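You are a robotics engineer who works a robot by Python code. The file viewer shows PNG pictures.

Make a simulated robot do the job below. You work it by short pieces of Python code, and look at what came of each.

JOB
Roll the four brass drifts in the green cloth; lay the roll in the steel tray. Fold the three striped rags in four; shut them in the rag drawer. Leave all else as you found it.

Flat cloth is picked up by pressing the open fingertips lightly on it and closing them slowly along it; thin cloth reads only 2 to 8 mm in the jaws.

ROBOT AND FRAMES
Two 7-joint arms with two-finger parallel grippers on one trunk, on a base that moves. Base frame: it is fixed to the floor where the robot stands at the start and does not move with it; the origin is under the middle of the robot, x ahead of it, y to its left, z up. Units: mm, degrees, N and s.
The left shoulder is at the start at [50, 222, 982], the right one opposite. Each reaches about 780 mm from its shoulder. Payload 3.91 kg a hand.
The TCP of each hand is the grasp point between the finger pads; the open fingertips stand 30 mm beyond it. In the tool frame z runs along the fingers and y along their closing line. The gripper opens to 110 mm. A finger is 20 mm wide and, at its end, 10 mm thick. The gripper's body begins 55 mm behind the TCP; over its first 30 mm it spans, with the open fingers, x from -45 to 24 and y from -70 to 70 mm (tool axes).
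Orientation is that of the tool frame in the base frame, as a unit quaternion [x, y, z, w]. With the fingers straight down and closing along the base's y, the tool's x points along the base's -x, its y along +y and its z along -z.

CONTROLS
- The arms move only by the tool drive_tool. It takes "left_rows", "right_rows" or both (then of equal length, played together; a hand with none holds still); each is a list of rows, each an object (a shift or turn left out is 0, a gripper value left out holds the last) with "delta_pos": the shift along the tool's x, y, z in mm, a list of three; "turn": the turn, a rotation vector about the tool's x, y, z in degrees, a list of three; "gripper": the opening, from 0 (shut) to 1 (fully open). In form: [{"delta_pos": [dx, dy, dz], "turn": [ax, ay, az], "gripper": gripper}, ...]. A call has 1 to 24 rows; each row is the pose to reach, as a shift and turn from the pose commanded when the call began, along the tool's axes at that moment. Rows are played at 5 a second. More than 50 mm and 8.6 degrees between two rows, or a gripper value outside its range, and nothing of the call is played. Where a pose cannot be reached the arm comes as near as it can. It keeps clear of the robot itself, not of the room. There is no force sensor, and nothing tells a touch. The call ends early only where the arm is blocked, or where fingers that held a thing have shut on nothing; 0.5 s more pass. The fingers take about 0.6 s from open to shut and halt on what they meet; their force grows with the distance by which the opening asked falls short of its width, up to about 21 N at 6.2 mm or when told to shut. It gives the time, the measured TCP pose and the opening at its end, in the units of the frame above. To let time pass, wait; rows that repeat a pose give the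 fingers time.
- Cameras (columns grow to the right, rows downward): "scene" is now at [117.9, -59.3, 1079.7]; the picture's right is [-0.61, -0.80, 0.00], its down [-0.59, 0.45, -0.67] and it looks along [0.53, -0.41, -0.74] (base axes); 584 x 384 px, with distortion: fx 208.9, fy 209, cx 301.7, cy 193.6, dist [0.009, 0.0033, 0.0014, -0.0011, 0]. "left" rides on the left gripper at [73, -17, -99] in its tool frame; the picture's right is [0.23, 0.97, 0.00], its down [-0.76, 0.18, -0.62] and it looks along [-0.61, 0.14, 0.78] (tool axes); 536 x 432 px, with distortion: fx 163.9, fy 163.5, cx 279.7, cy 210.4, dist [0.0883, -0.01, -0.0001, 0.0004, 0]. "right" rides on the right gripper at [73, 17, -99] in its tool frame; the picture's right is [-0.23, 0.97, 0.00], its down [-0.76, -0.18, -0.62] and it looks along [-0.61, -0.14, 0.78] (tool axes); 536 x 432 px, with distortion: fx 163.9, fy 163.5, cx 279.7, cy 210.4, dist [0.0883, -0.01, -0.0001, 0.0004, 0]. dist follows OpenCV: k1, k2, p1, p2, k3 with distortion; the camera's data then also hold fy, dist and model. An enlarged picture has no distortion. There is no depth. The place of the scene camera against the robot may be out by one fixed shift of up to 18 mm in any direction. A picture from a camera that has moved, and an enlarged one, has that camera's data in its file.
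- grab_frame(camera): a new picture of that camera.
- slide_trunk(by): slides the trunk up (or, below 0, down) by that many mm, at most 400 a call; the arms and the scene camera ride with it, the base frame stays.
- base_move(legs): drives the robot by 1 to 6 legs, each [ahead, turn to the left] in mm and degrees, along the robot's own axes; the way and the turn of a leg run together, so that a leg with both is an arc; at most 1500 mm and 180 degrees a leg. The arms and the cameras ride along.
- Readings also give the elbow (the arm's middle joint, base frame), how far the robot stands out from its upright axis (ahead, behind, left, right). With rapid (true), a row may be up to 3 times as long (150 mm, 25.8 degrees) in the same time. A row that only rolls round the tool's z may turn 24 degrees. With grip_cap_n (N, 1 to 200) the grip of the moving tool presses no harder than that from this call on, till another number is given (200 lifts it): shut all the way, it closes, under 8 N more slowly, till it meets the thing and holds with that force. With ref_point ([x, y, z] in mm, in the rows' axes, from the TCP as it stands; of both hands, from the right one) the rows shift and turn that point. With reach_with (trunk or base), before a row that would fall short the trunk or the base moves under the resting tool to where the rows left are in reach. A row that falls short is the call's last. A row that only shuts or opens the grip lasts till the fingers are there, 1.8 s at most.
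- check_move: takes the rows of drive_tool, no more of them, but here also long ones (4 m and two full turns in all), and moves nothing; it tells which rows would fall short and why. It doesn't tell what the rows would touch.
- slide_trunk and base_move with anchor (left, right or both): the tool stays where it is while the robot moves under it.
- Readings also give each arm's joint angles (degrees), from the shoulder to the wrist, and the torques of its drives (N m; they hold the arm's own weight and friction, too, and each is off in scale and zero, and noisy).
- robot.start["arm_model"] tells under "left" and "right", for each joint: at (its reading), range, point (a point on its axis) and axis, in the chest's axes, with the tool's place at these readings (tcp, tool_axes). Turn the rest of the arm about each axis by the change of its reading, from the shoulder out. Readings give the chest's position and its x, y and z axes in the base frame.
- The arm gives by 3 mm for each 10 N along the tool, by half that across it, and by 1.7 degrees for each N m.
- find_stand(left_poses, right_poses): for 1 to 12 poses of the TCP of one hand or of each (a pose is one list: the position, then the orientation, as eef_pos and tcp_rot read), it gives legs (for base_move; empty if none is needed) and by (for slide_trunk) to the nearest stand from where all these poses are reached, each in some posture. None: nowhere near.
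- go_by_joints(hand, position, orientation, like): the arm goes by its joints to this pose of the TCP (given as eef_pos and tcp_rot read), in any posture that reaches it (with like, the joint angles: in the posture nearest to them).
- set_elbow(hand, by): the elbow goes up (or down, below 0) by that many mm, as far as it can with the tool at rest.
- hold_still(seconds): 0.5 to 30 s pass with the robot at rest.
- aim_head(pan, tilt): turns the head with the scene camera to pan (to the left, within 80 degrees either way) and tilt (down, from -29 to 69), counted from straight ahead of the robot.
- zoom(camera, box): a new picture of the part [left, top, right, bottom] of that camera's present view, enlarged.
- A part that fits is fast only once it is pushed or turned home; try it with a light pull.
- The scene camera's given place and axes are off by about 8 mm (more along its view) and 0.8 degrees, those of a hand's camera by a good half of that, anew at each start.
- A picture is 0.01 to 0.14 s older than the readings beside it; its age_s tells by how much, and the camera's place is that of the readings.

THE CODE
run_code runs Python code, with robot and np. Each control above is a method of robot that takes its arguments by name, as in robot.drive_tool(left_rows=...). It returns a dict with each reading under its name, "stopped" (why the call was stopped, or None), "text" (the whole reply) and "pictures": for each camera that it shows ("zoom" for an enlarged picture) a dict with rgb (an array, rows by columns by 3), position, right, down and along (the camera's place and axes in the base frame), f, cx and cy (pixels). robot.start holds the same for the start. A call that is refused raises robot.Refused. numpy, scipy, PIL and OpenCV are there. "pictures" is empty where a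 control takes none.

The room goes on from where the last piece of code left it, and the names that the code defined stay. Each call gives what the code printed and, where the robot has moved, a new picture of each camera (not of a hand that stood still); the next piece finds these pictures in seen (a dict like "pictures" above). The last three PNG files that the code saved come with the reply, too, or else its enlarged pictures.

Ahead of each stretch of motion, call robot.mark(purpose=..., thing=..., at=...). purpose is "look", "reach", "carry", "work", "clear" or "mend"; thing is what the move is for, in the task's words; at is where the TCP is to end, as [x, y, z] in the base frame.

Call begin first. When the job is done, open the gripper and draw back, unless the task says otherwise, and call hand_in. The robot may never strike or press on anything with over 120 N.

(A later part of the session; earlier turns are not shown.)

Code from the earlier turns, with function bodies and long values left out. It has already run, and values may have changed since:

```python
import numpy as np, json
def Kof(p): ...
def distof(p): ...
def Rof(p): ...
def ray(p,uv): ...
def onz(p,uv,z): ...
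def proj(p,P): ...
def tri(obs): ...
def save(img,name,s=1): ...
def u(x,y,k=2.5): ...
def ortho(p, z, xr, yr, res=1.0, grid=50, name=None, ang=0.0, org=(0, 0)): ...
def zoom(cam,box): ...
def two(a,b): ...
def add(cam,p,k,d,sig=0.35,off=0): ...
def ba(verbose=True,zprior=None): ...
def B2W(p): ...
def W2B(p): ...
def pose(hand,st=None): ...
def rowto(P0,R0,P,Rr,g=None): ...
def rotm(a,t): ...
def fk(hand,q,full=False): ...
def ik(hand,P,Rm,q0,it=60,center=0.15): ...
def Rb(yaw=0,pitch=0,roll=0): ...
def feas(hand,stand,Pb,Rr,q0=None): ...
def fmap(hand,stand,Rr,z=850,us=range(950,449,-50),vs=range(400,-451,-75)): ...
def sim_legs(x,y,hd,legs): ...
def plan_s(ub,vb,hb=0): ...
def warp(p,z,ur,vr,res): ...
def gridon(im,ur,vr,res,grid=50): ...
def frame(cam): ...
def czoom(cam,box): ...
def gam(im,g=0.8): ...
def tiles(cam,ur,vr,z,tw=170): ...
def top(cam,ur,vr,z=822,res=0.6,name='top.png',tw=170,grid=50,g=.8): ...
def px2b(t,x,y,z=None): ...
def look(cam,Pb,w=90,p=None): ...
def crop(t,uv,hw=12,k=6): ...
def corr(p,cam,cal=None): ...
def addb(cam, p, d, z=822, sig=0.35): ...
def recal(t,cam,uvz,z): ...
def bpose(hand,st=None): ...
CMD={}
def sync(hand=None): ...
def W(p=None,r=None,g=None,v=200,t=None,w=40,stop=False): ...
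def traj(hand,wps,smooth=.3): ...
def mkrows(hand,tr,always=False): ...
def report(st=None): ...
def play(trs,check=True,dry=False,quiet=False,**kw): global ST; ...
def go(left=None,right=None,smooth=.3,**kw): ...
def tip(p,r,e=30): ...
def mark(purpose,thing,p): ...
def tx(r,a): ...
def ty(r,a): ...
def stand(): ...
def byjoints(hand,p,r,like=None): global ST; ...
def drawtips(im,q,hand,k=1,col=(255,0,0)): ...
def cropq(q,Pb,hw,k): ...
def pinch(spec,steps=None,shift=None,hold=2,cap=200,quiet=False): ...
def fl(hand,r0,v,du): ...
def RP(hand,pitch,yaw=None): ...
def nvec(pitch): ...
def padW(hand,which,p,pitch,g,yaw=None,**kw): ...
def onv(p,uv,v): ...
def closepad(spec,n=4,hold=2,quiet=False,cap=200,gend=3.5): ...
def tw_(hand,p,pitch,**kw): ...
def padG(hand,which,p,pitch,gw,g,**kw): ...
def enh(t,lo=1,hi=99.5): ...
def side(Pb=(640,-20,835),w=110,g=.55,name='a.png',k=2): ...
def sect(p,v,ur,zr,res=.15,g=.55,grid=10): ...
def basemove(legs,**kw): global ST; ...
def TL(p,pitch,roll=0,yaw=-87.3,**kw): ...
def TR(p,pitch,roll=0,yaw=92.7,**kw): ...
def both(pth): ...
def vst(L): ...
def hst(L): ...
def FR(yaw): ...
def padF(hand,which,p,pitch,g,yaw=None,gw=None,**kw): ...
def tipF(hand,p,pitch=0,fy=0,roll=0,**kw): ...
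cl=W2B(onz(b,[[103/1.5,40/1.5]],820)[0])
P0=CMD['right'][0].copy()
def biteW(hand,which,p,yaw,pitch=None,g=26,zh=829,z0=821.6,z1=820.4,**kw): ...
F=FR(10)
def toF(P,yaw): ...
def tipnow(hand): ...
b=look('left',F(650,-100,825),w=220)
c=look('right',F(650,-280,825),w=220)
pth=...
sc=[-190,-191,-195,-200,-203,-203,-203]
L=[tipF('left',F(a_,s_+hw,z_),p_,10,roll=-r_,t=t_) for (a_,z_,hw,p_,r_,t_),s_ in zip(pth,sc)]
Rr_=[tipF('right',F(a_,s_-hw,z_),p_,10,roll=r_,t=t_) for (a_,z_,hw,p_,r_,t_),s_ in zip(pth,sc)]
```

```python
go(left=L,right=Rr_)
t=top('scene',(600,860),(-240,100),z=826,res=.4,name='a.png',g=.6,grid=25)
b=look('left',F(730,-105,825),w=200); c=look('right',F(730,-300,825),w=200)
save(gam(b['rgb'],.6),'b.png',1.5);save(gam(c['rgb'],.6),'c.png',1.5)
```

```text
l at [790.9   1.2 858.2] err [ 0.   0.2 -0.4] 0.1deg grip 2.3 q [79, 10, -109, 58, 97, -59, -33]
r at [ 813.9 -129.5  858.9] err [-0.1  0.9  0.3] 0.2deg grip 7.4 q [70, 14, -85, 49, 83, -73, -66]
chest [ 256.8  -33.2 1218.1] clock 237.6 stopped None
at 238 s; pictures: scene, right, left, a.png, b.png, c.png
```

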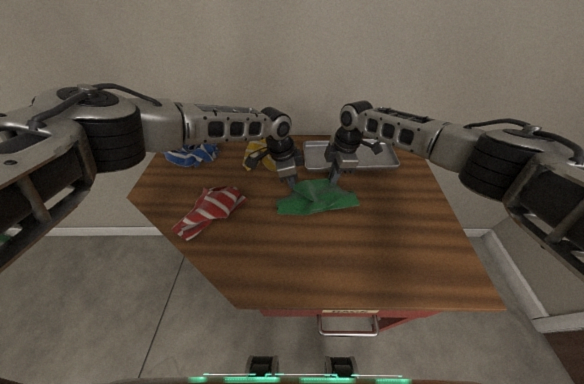

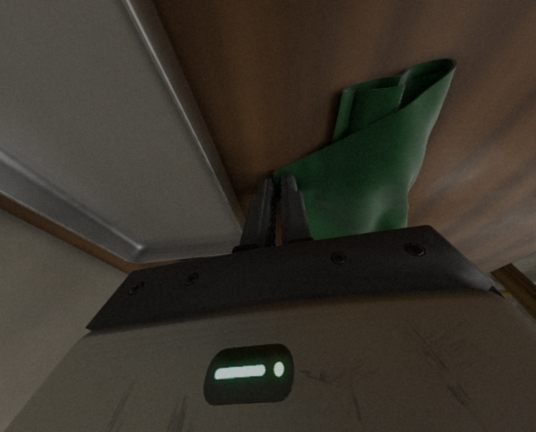

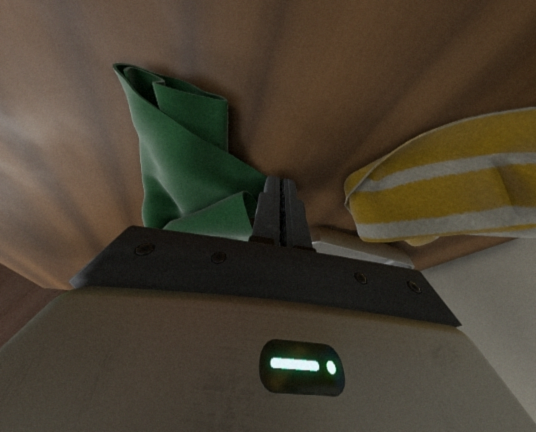

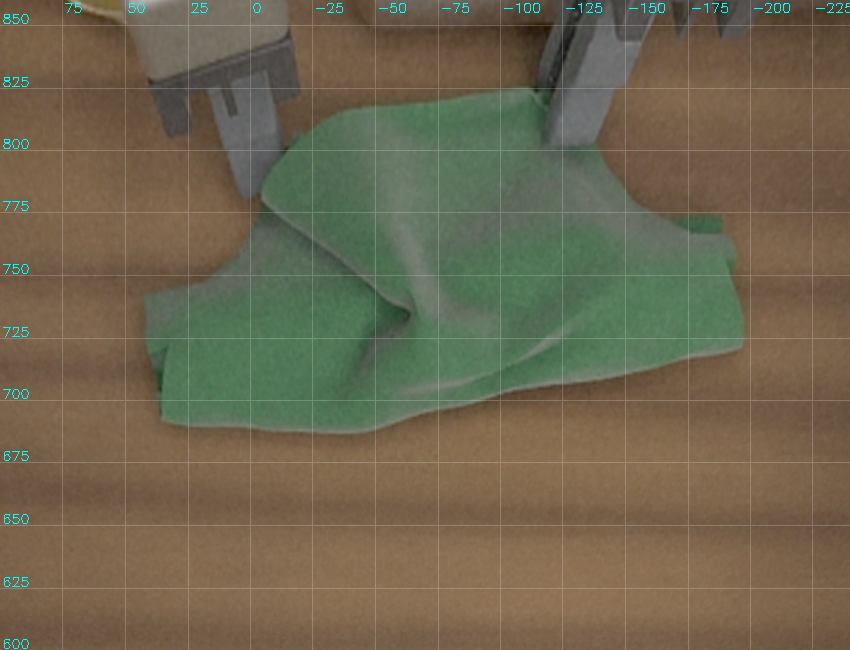

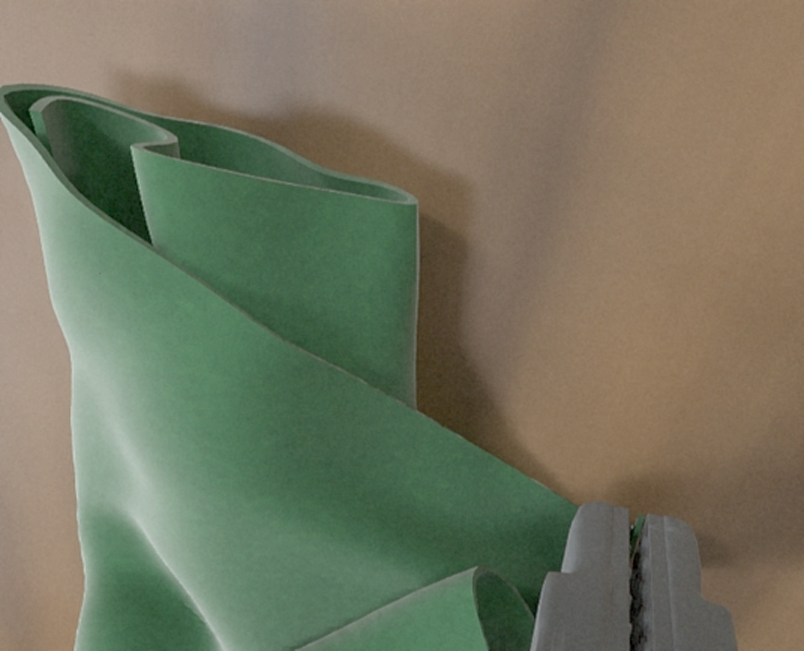

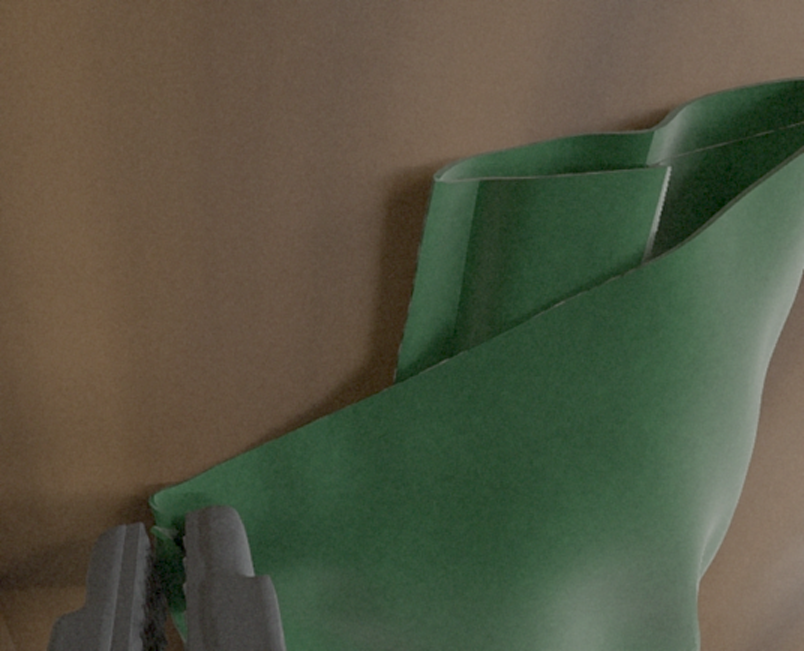

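```python
for nm,(x,y) in dict(near=(2,92),far=(415,203),cross=(415,408)).items():
    print(nm,[np.round(toF(W2B(onz(b,[[x/1.5,y/1.5]],z)[0]),10)[:2],1).tolist() for z in (822,828,834)])
for nm,(x,y) in dict(far=(437,180),cross=(395,382)).items():
    print('R',nm,[np.round(toF(W2B(onz(c,[[x/1.5,y/1.5]],z)[0]),10)[:2],1).tolist() for z in (822,828,834)])
mark('reach','the roll',F(712,-97,890))
go(left=[tipF('left',F(782,-139,829),0,10,roll=-9,g=18,t=.4,stop=True),tipF('left',F(778,-128,862),0,10,roll=-7,v=110),tipF('left',F(712,-92,868),0,10,roll=0,g=78,v=120)],
   right=[tipF('right',F(782,-267,829),0,10,roll=9,g=22,t=.4,stop=True),tipF('right',F(778,-278,862),0,10,roll=7,v=110),tipF('right',F(703,-312,868),0,10,roll=0,g=78,v=120)])
t=top('scene',(600,860),(-240,100),z=824,res=.4,name='a.png',g=.6,grid=25)
b=look('left',F(712,-110,825),w=150); c=look('right',F(705,-295,825),w=150)
save(gam(b['rgb'],.6),'b.png',1.5);save(gam(c['rgb'],.6),'c.png',1.5)
```

```text
near [[676.0, -88.8], [680.3, -86.9], [684.6, -85.0]]
far [[733.1, -88.8], [734.5, -86.9], [736.0, -85.0]]
cross [[733.3, -123.1], [734.7, -119.4], [736.2, -115.8]]
R far [[726.4, -317.1], [728.1, -318.8], [729.8, -320.6]]
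R cross [[732.6, -287.0], [734.1, -290.2], [735.5, -293.5]]
l at [717.5  33.6 898. ] err [ 0.4  0.6 -0. ] 0.2deg grip 78.4 q [91, 18, -116, 85, 93, -64, -13]
r at [ 746.  -185.3  898.5] err [-0.5 -0.1  0.5] 0.3deg grip 78.4 q [74, 32, -91, 84, 77, -79, -48]
chest [ 256.8  -33.4 1218.2] clock 239.8 stopped None
at 240 s; pictures: scene, right, left, a.png, b.png, c.png
```

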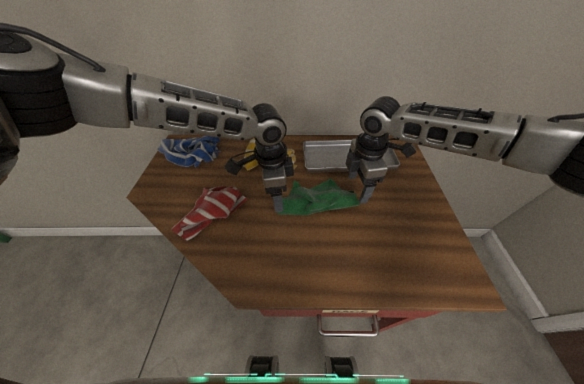

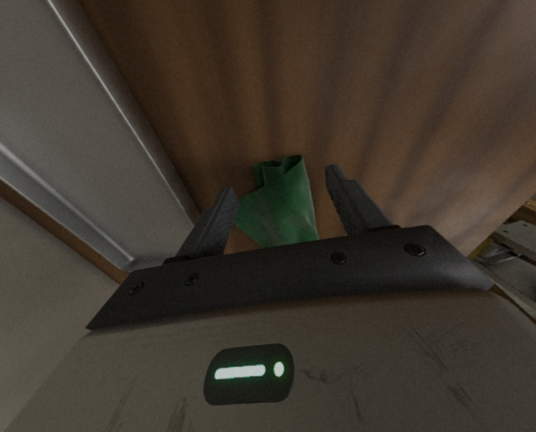

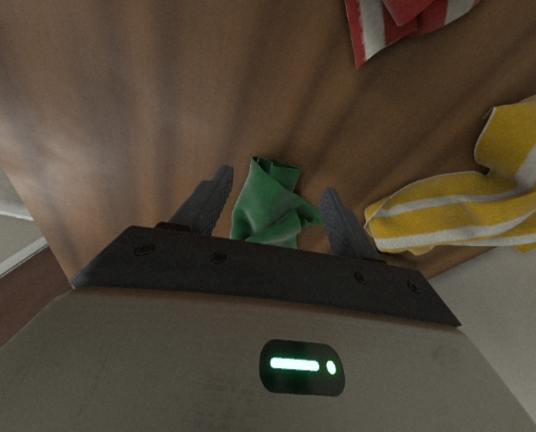

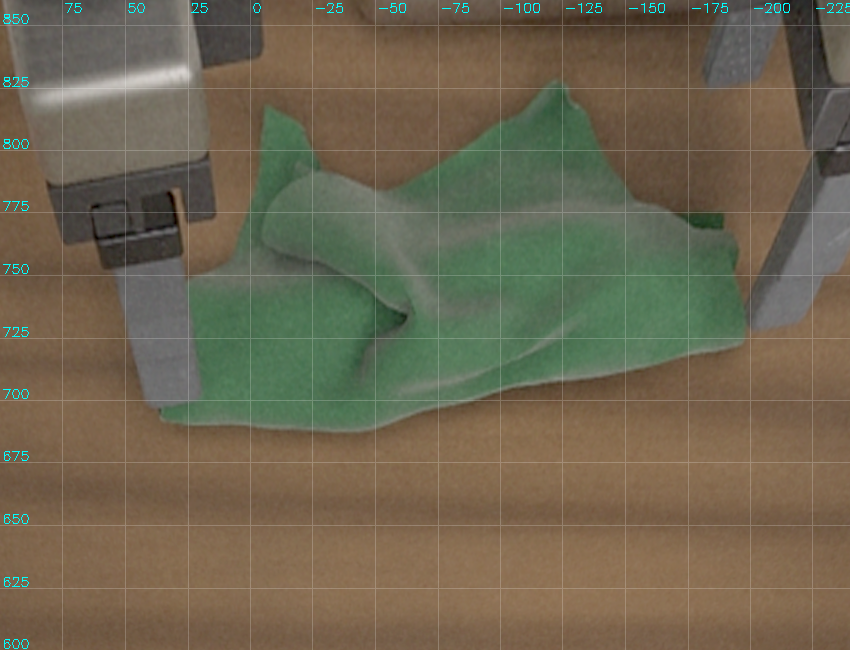

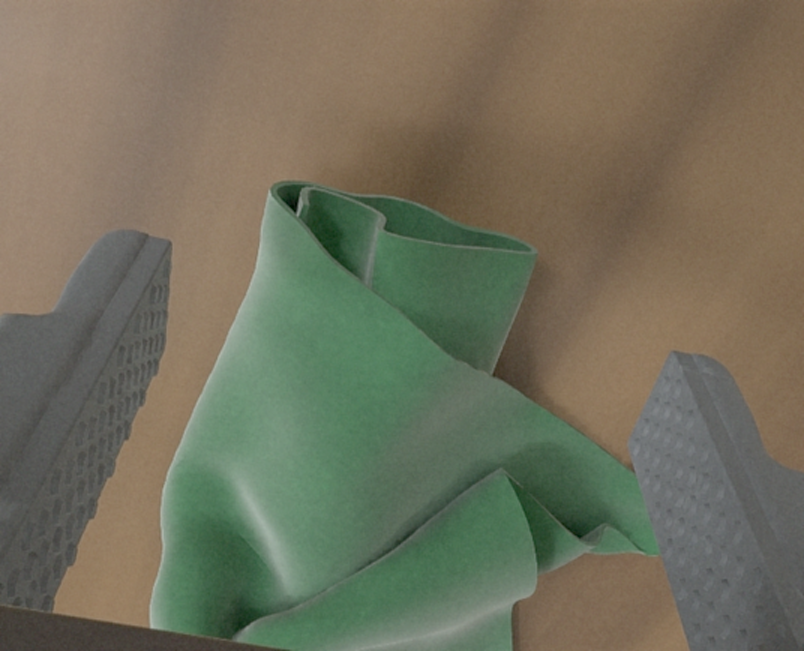

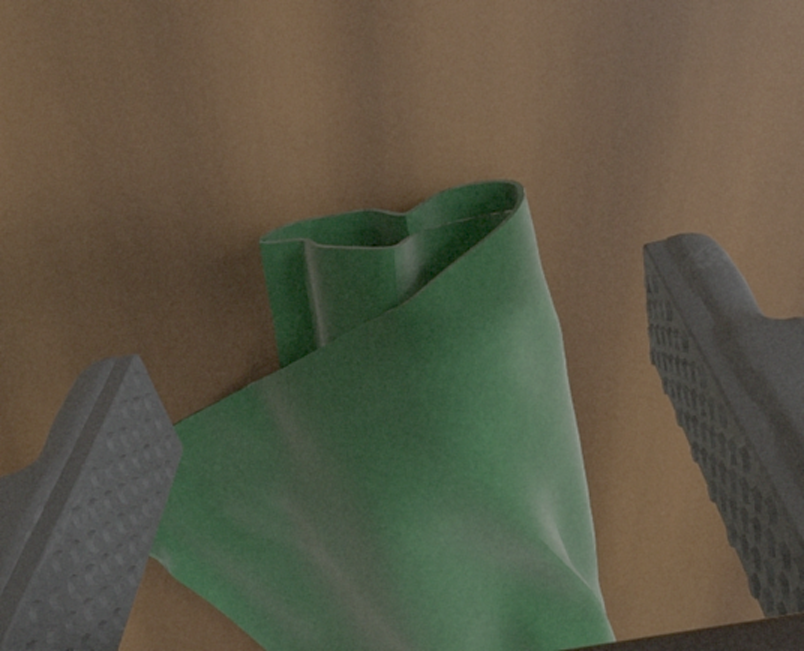

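```python
for nm,(x,y) in dict(near=(270,190),far=(536,252),cross=(490,375),near2=(235,320)).items():
    print(nm,[np.round(toF(W2B(onz(b,[[x/1.5,y/1.5]],z)[0]),10)[:2],1).tolist() for z in (822,828,834)])
for nm,(x,y) in dict(near=(524,187),far=(261,241),cross=(280,370),near2=(560,320)).items():
    print('R',nm,[np.round(toF(W2B(onz(c,[[x/1.5,y/1.5]],z)[0]),10)[:2],1).tolist() for z in (822,828,834)])
for nm,(x,y) in dict(ln=(162,417),rn=(743,345),rf=(722,214)).items():
    print('S',nm,[np.round(toF(px2b(t,x,y,z),10)[:2],1).tolist() for z in (822,828,834)])
```

```text
near [[681.1, -89.9], [681.6, -87.4], [682.1, -85.0]]
far [[735.7, -89.9], [734.3, -87.4], [732.9, -85.0]]
cross [[734.8, -120.3], [733.4, -116.8], [732.1, -113.3]]
near2 [[677.5, -120.1], [678.2, -116.6], [678.8, -113.1]]
R near [[676.1, -315.9], [676.4, -318.2], [676.7, -320.4]]
R far [[729.3, -317.0], [727.8, -319.3], [726.2, -321.5]]
R cross [[734.9, -287.5], [733.2, -290.7], [731.4, -294.0]]
R near2 [[672.8, -285.7], [673.2, -289.0], [673.6, -292.3]]
S ln [[690.1, -85.7], [686.1, -85.8], [682.1, -86.0]]
S rn [[678.1, -320.5], [674.2, -317.8], [670.3, -315.0]]
S rf [[731.4, -321.3], [726.8, -318.6], [722.3, -315.8]]
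at 240 s; pictures: none, as the robot has not moved
```

```python
mark('reach','the roll',F(708,-98,850))
go(left=[tipF('left',F(708,-98,832),0,10,g=72,v=90),tipF('left',F(708,-98,820.3),0,10,g=68,v=50,stop=True),tipF('left',F(708,-98,820.3),0,10,g=0,t=1.6,stop=True),W(t=.4,stop=True)],
   right=[tipF('right',F(702,-305,832),0,10,g=72,v=90),tipF('right',F(702,-305,820.3),0,10,g=68,v=50,stop=True),tipF('right',F(702,-305,820.3),0,10,g=0,t=1.6,stop=True),W(t=.4,stop=True)],grip_cap_n=200)
a=look('scene',F(710,-203,835),w=120);save(gam(a['rgb'],.6),'a.png',1.5)
b=look('left',F(708,-100,830),w=130); c=look('right',F(702,-303,830),w=130)
save(gam(b['rgb'],.6),'b.png',1.5);save(gam(c['rgb'],.6),'c.png',1.5)
```

```text
l at [714.2  26.3 850.1] err [-0.  -0.1 -0.2] 0.3deg grip 7.8 q [85, 15, -118, 80, 90, -60, -13]
r at [ 744.6 -178.   850.2] err [ 0.3  0.4 -0.1] 0.3deg grip 8.6 q [70, 29, -94, 78, 75, -74, -48]
chest [ 256.7  -33.2 1218.5] clock 254.3 stopped None
at 254 s; pictures: scene, right, left, a.png, b.png, c.png
```

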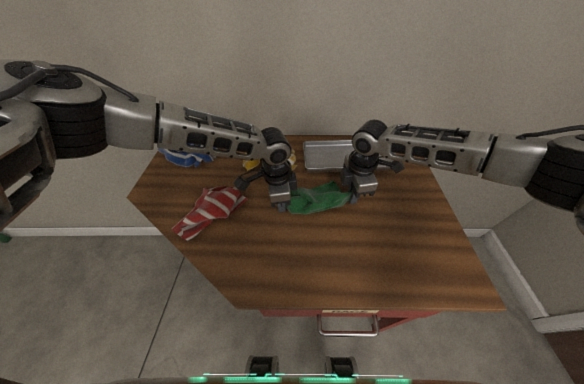

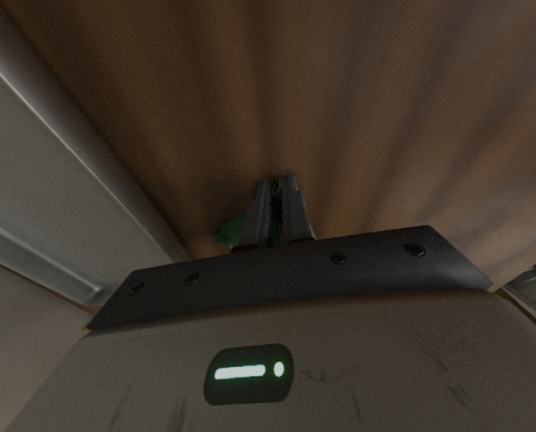

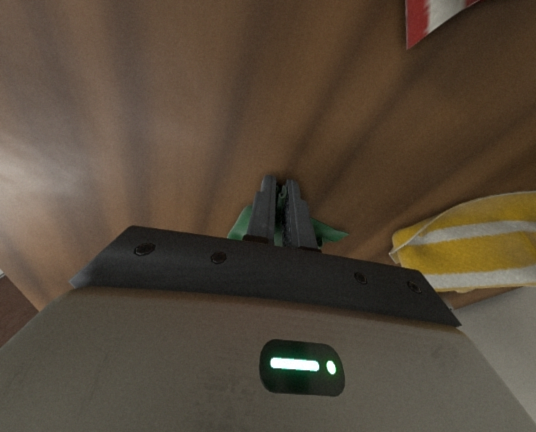

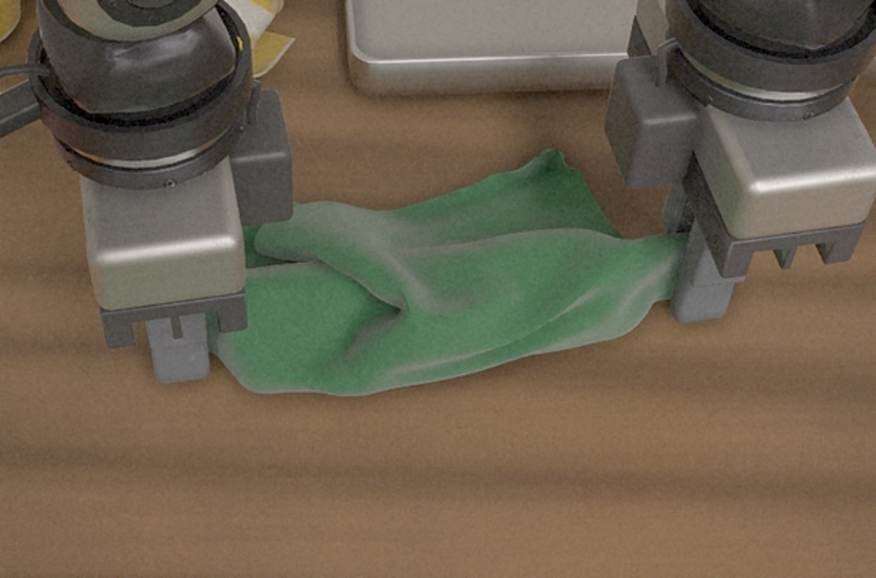

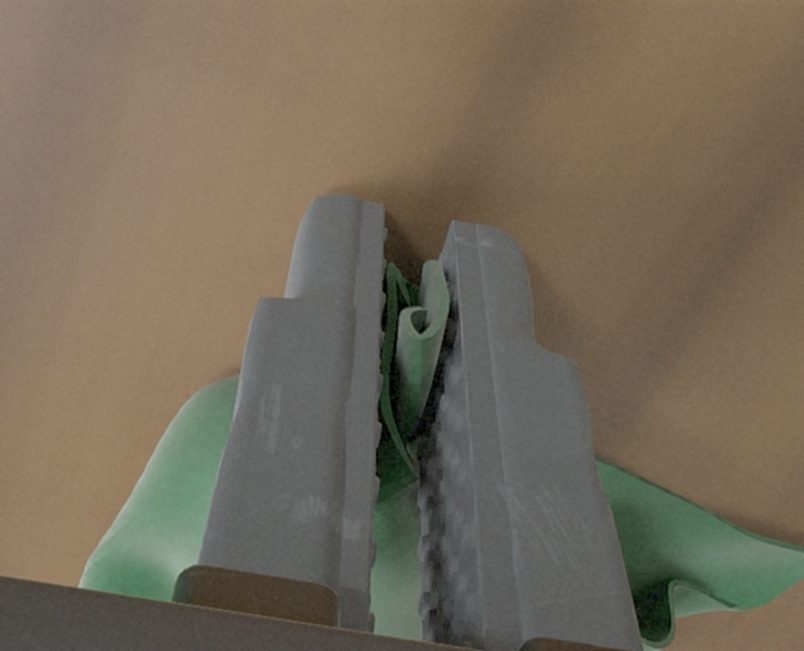

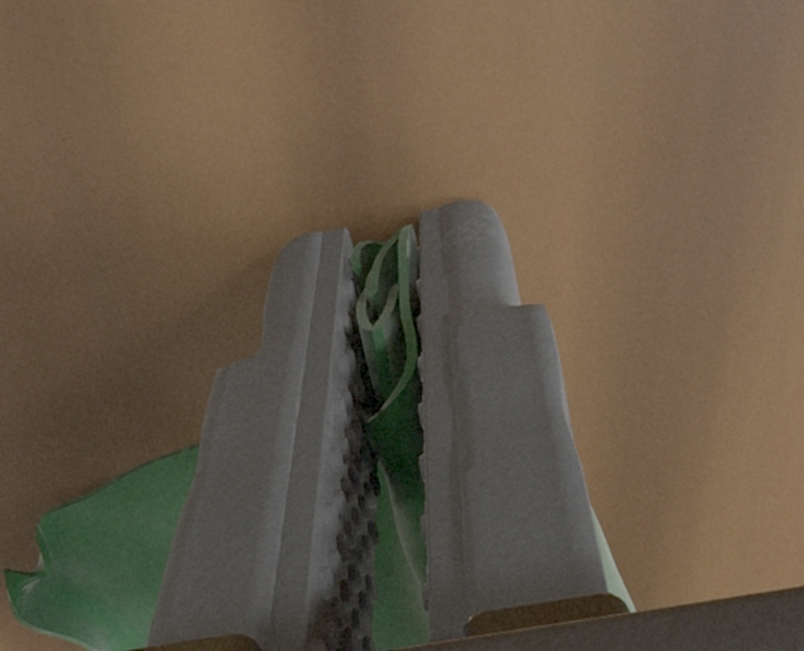

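```python
mark('carry','the roll',F(708,-100,905))
go(left=[tipF('left',F(708,-101,845),0,10,v=40),tipF('left',F(708,-101,876),0,10,v=60)],right=[tipF('right',F(702,-302,845),0,10,v=40),tipF('right',F(702,-302,876),0,10,v=60)])
a=look('scene',F(710,-203,850),w=120);save(gam(a['rgb'],.6),'a.png',1.5)
b=look('left',F(708,-105,865),w=150); c=look('right',F(702,-298,865),w=150)
save(gam(b['rgb'],.6),'b.png',1.5);save(gam(c['rgb'],.6),'c.png',1.5)
```

```text
clock: 256.3
left_eef_pos: [692.8, -176.8, 906.1]
left_tcp_rot: [0.743, 0.669, -0.002, -0.001]
left_gripper_width: 0.0
left_joint angles: [91.5, 17.0, -115.7, 85.6, 93.9, -64.9, -12.3]
left_joint torques: [13.71, 0.51, 5.35, -0.43, 0.0, 0.0, 0.03]
left_elbow: [646.0, 81.0, 1217.0]
right_eef_pos: [665.5, -375.3, 906.2]
right_tcp_rot: [-0.668, 0.744, 0.0, -0.001]
right_gripper_width: 7.4
right_joint angles: [75.0, 31.1, -90.8, 84.2, 78.0, -80.4, -45.9]
right_joint torques: [14.31, 0.44, 6.28, 1.72, -0.16, -0.3, -0.04]
right_elbow: [430.0, -534.0, 1149.0]
left joints allow a turn about the tool's z of: [160.0, -180.0]
right joints allow a turn about the tool's z of: [220.0, -120.0]
trunk travel left (down, up): [-460.0, 22.0]
robot x, y, heading: [239.1, -104.3, -16.4]
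stands out: [550.0, 290.0, 360.0, 420.0]
chest position: [237.4, -103.5, 1218.2]
chest axes: [[0.9598, -0.2807, -0.0001], [0.2807, 0.9598, -0.0001], [0.0001, 0.0001, 1.0]]
head pan, tilt: [0.1, 52.0]
stopped in row 8 (left hand): the held thing left the tool; the commanded pose is now the measured one
l at [714.6  23.5 906.1] err [-0.2  0.   0.1] 0.3deg grip 0.0 q [92, 17, -116, 86, 94, -65, -12]
r at [ 743.8 -174.7  906.2] err [0.  0.8 0.2] 0.1deg grip 7.4 q [75, 31, -91, 84, 78, -80, -46]
chest [ 256.8  -33.2 1218.2] clock 256.3 stopped stopped in row 8 (left hand): the held thing left the tool; the commanded pose is now the measured one
Traceback (most recent call last):
  File "code104", line 2, in <module>
    go(left=[tipF('left',F(708,-101,845),0,10,v=40),tipF('left',F(708,-101,876),0,10,v=60)],right=[tipF('right',F(702,-302,845),0,10,v=40),tipF('right',F(702,-302,876),0,10,v=60)])
    ~~^^^^^^^^^^^^^^^^^^^^^^^^^^^^^^^^^^^^^^^^^^^^^^^^^^^^^^^^^^^^^^^^^^^^^^^^^^^^^^^^^^^^^^^^^^^^^^^^^^^^^^^^^^^^^^^^^^^^^^^^^^^^^^^^^^^^^^^^^^^^^^^^^^^^^^^^^^^^^^^^^^^^^^^^^^^^^^
  File "code18", line 80, in go
    return play(trs,**kw)
  File "code18", line 73, in play
    print(ST['text']);report();raise RuntimeError('stopped')
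                               ^^^^^^^^^^^^^^^^^^^^^^^^^^^^^
RuntimeError: stopped
at 256 s; pictures: scene, right, left
```

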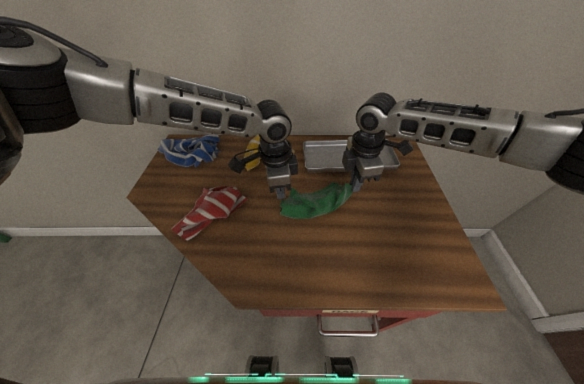

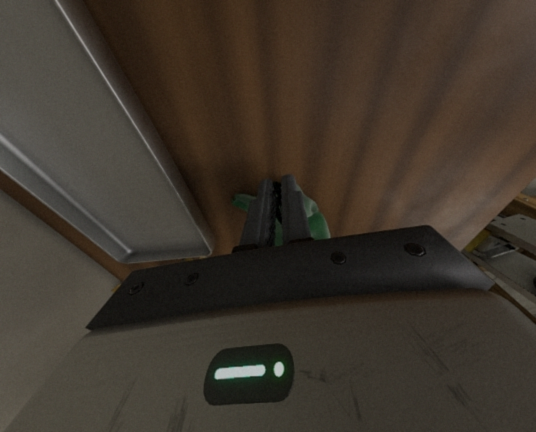

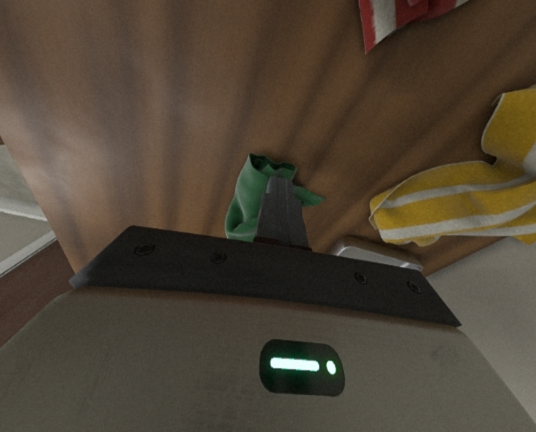

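```python
a=look('scene',F(710,-203,845),w=120);save(gam(a['rgb'],.6),'a.png',1.5)
b=look('left',F(708,-105,830),w=130);save(gam(b['rgb'],.6),'b.png',1.5)
c=look('right',F(702,-298,865),w=150);save(gam(c['rgb'],.6),'c.png',1.5)
sync();CMD['left'][2]=0;CMD['right'][2]=0
mark('mend','the roll',F(702,-305,858))
go(left=[tipF('left',F(708,-85,868),0,10,g=75,t=1.2)],right=[tipF('right',F(702,-305,828),0,10,t=1.2)])
```

```text
l at [712.   39.3 898.3] err [0.  0.1 0.3] 0.4deg grip 74.9 q [91, 20, -116, 87, 93, -64, -13]
r at [ 744.3 -178.4  858.8] err [0.  0.  0.8] 0.3deg grip 7.4 q [70, 29, -92, 79, 75, -76, -48]
chest [ 256.6  -33.2 1218.3] clock 258.2 stopped None
at 259 s; pictures: scene, right, left, a.png, b.png, c.png
```

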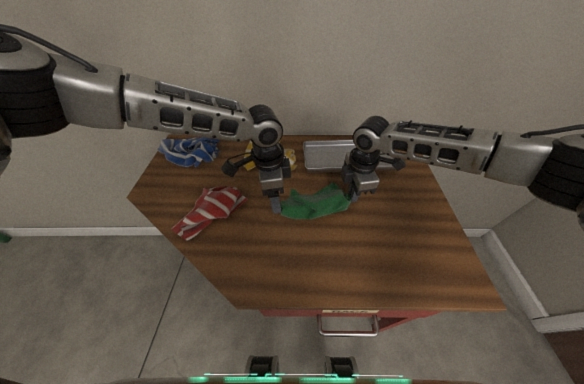

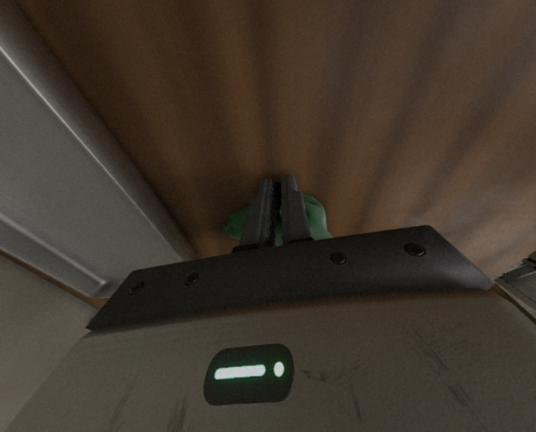

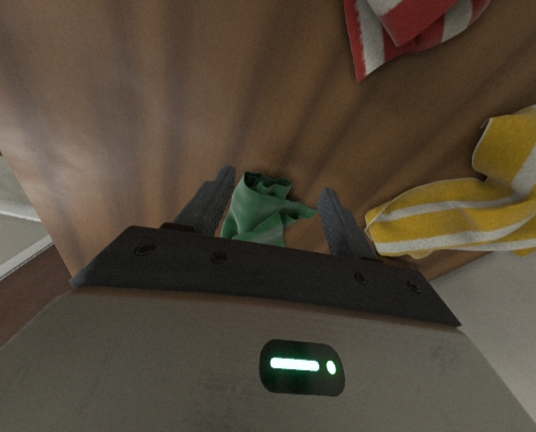

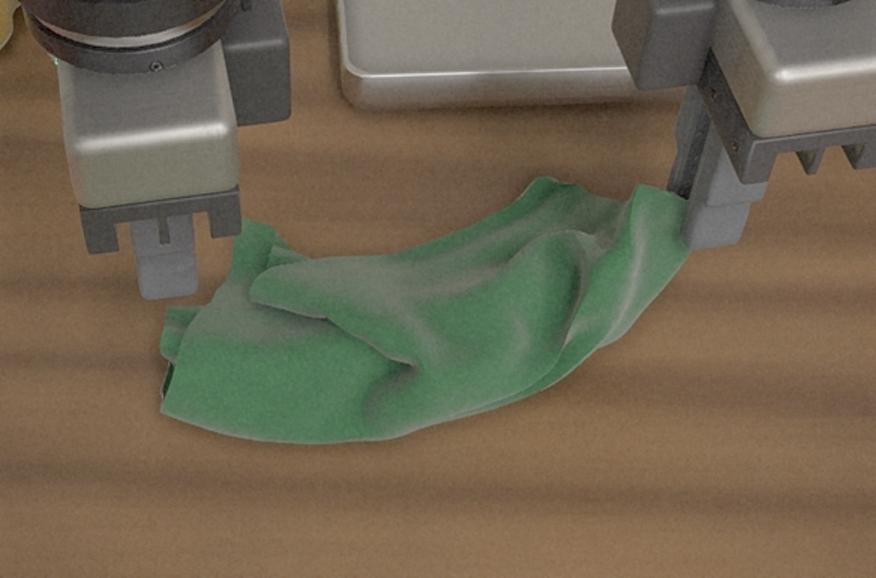

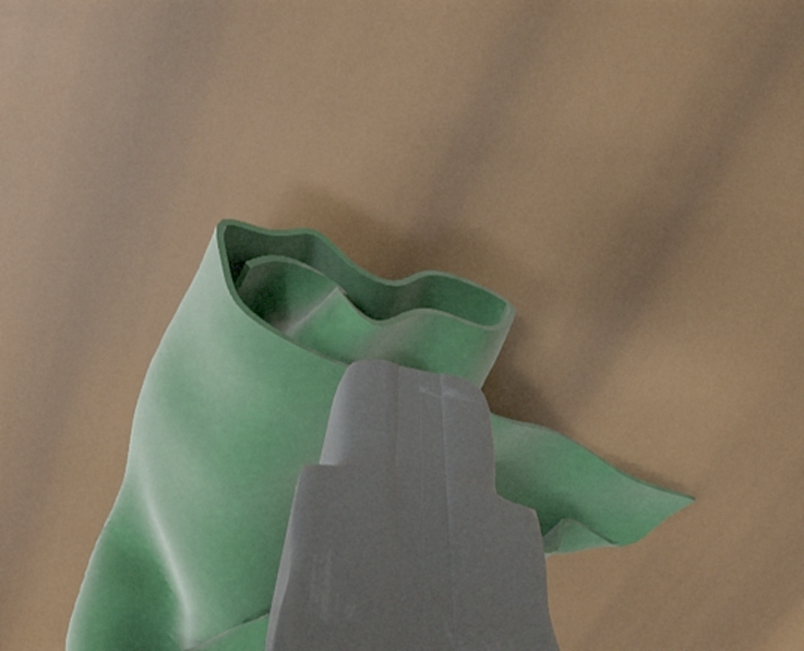

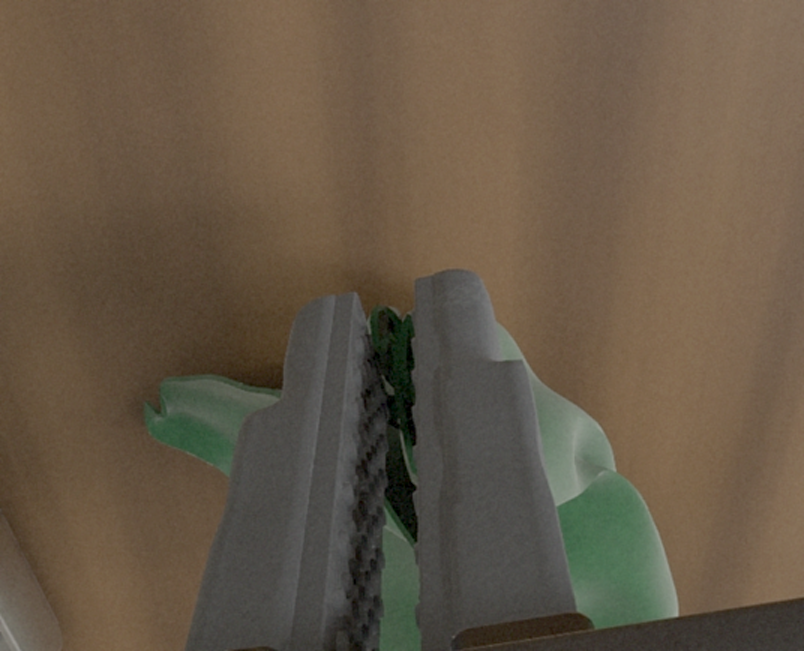

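```python
t=top('scene',(620,860),(-240,100),z=824,res=.35,name='a.png',g=.6,grid=25)
b=look('left',F(705,-115,828),w=110);save(gam(b['rgb'],.5),'b.png',1.8)
c=look('right',F(702,-298,830),w=150);save(gam(c['rgb'],.5),'c.png',1.5)
```

```text
at 259 s; pictures: a.png, b.png, c.png
```

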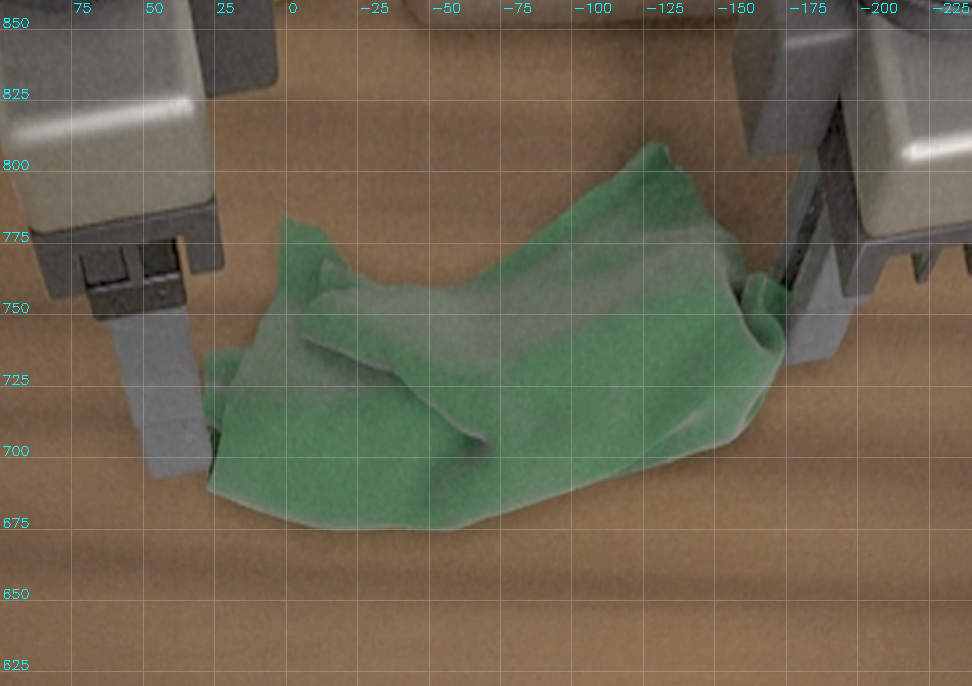

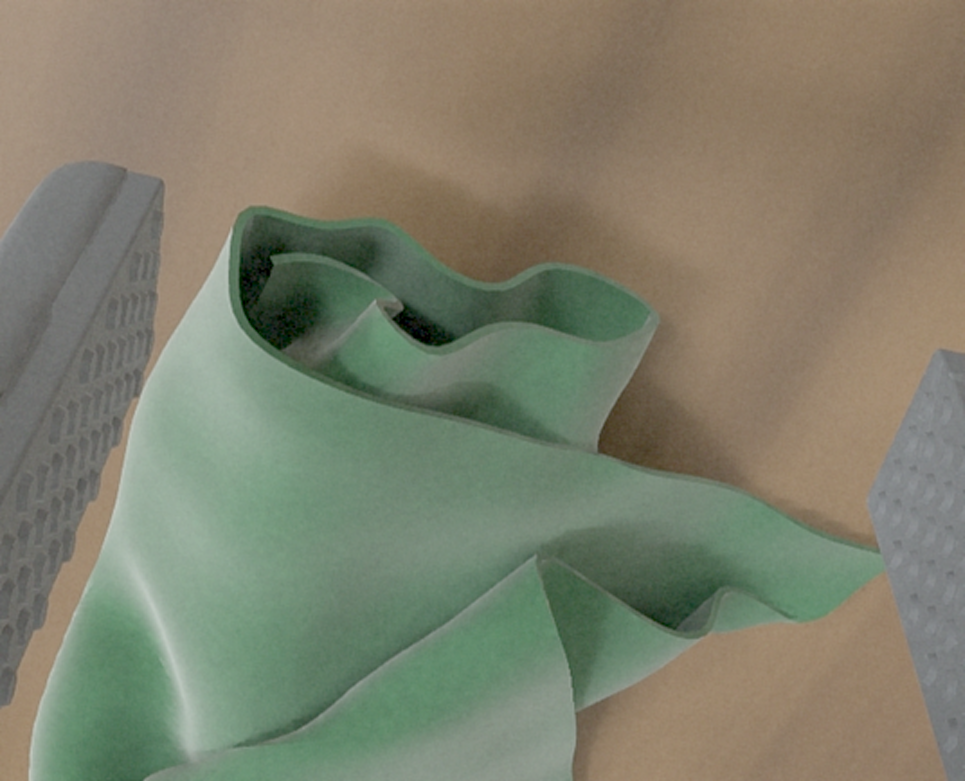

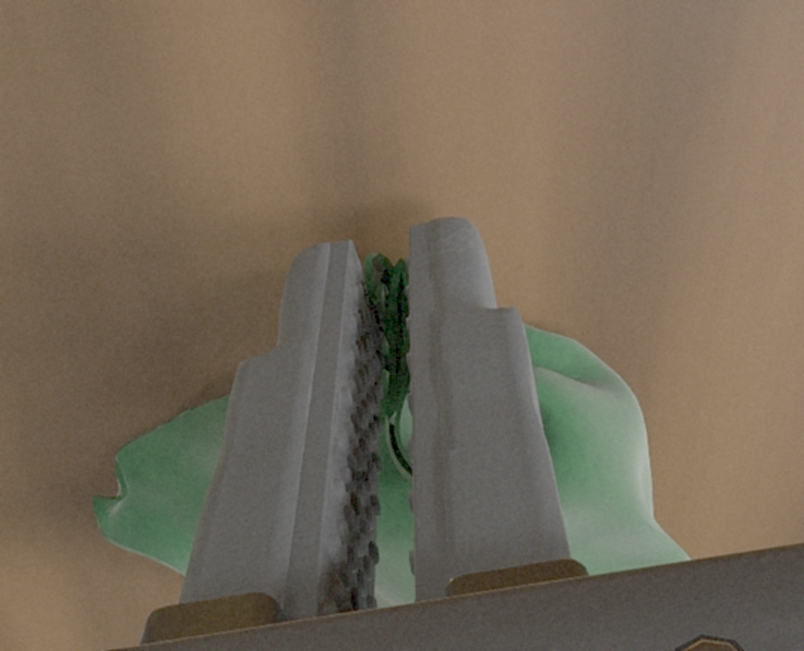

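```python
c=look('right',F(702,-310,836),w=60);save(gam(c['rgb'],.4),'c.png',1.5)
for nm,(x,y) in dict(near=(237,212),far=(657,318),cross=(600,452),n2=(140,400),n3=(100,570),n4=(35,750),tailc=(880,552)).items():
    print(nm,[np.round(toF(W2B(onz(b,[[x/1.8,y/1.8]],z)[0]),10)[:2],1).tolist() for z in (822,828,834,840)])
a=look('scene',[715,-5,832],w=50);save(gam(a['rgb'],.8),'a.png',1.5)
a2=look('scene',[740,-150,832],w=50);save(gam(a2['rgb'],.8),'b.png',1.5)
```

```text
near [[670.0, -100.9], [670.7, -97.9], [671.5, -94.8], [672.2, -91.8]]
far [[726.4, -102.7], [725.2, -99.6], [724.0, -96.5], [722.8, -93.4]]
cross [[724.5, -125.5], [723.4, -121.6], [722.3, -117.7], [721.1, -113.8]]
n2 [[659.7, -132.5], [660.8, -128.4], [661.9, -124.3], [663.0, -120.1]]
n3 [[655.7, -165.0], [657.0, -159.8], [658.2, -154.5], [659.5, -149.2]]
n4 [[646.8, -207.7], [648.4, -201.0], [649.9, -194.2], [651.5, -187.5]]
tailc [[770.2, -132.9], [767.4, -128.8], [764.7, -124.6], [762.0, -120.5]]
at 259 s; pictures: c.png, a.png, b.png
```

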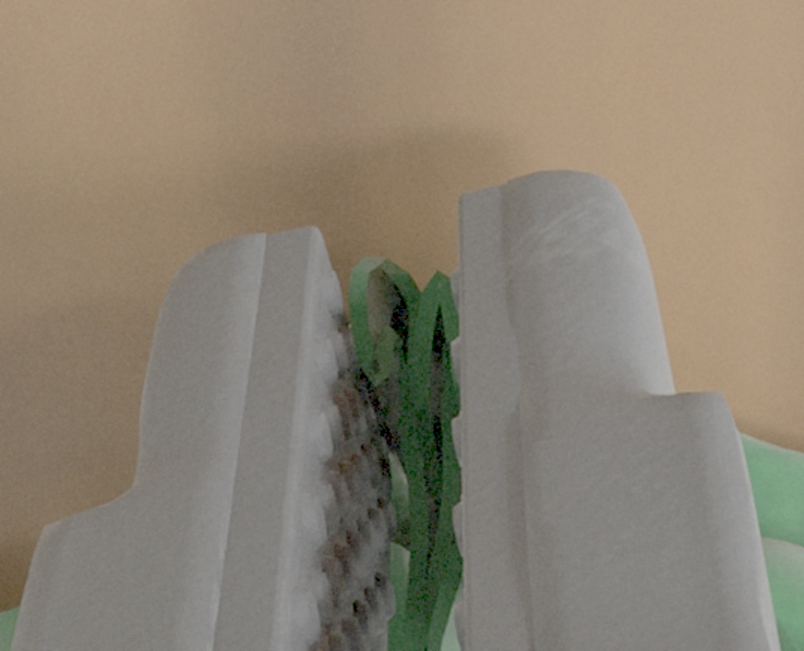

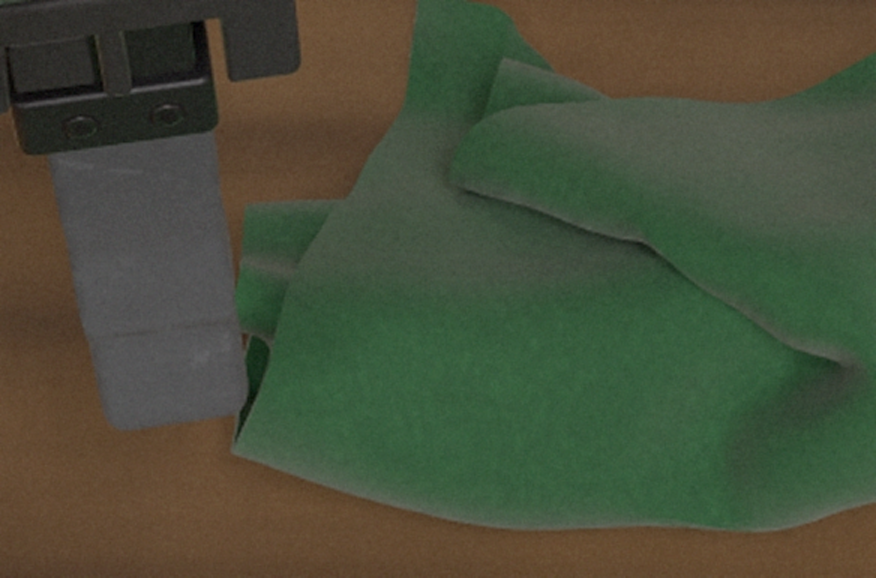

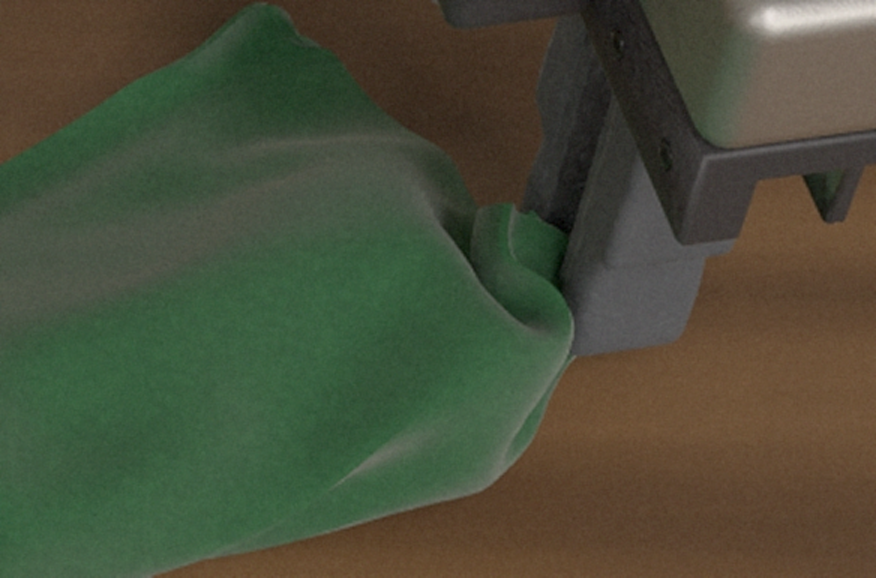

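```python
mark('reach','the roll',F(689,-155,851))
y10=dict(yaw=-79)
go(left=[padF('left',1,F(730,-86,835),0,82,v=90,**y10),padF('left',1,F(730,-92,820.6),0,82,v=60,**y10),padF('left',1,F(729,-158,820.6),0,82,v=55,**y10)])
a=look('scene',F(710,-203,835),w=120);save(gam(a['rgb'],.6),'a.png',1.5)
b=look('left',F(700,-140,830),w=220);save(gam(b['rgb'],.6),'b.png',1.8)
```

```text
l at [705.1 -36.7 850.7] err [0.  0.1 0.1] 0.3deg grip 81.5 q [83, 5, -116, 75, 90, -62, -8]
r at [ 744.2 -178.5  858.9] err [-0.1  0.   0.9] 0.3deg grip 7.4 q [70, 30, -92, 79, 75, -76, -48]
chest [ 256.7  -33.2 1218. ] clock 261.3 stopped None
at 261 s; pictures: scene, left, a.png, b.png
```

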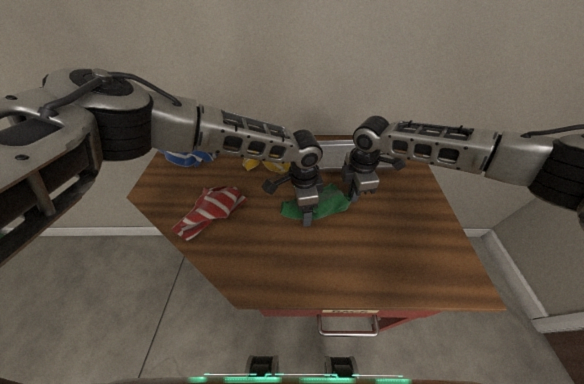

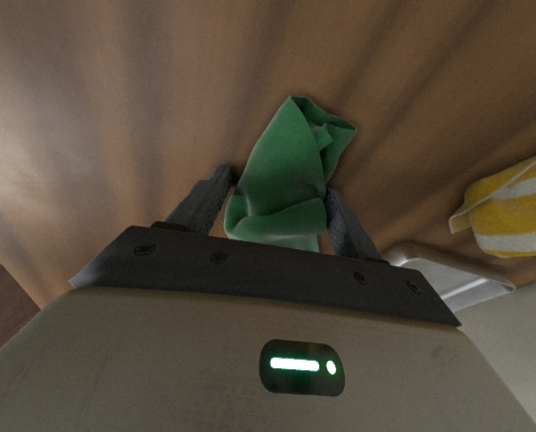

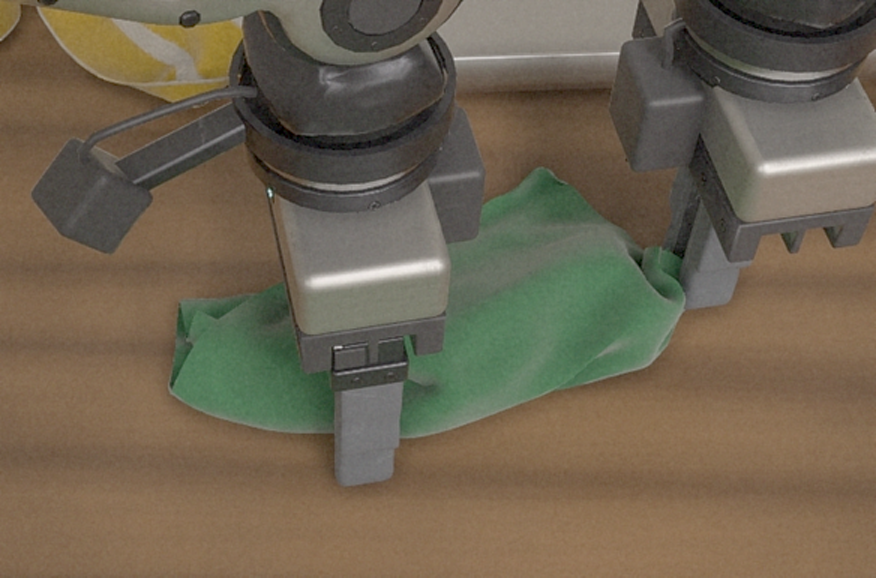

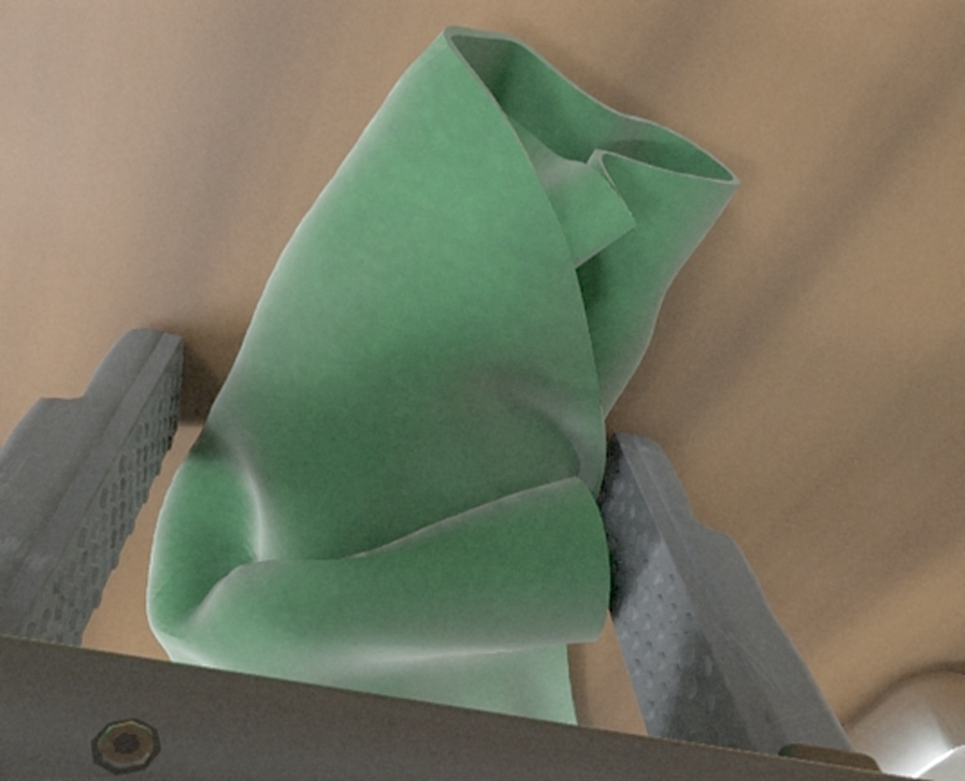

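```python
go(left=[padF('left',1,F(728,-192,822),0,82,v=50,roll=-11,stop=True,**y10),padF('left',1,F(733,-175,821.5),0,84,v=60,roll=-6,**y10),padF('left',1,F(732,-143,820.6),0,84,v=70,**y10)])
a=look('scene',F(710,-203,835),w=120);save(gam(a['rgb'],.6),'a.png',1.5)
b=look('left',F(700,-140,830),w=200);save(gam(b['rgb'],.6),'b.png',1.8)
```

```text
l at [704.2 -21.3 850.9] err [-0.3  0.5  0.3] 0.3deg grip 84.6 q [84, 8, -117, 77, 90, -62, -8]
r at [ 744.2 -178.5  858.9] err [-0.1  0.   0.9] 0.3deg grip 7.4 q [70, 30, -92, 79, 75, -76, -48]
chest [ 256.6  -33.2 1218. ] clock 263.8 stopped None
at 264 s; pictures: scene, left, a.png, b.png
```

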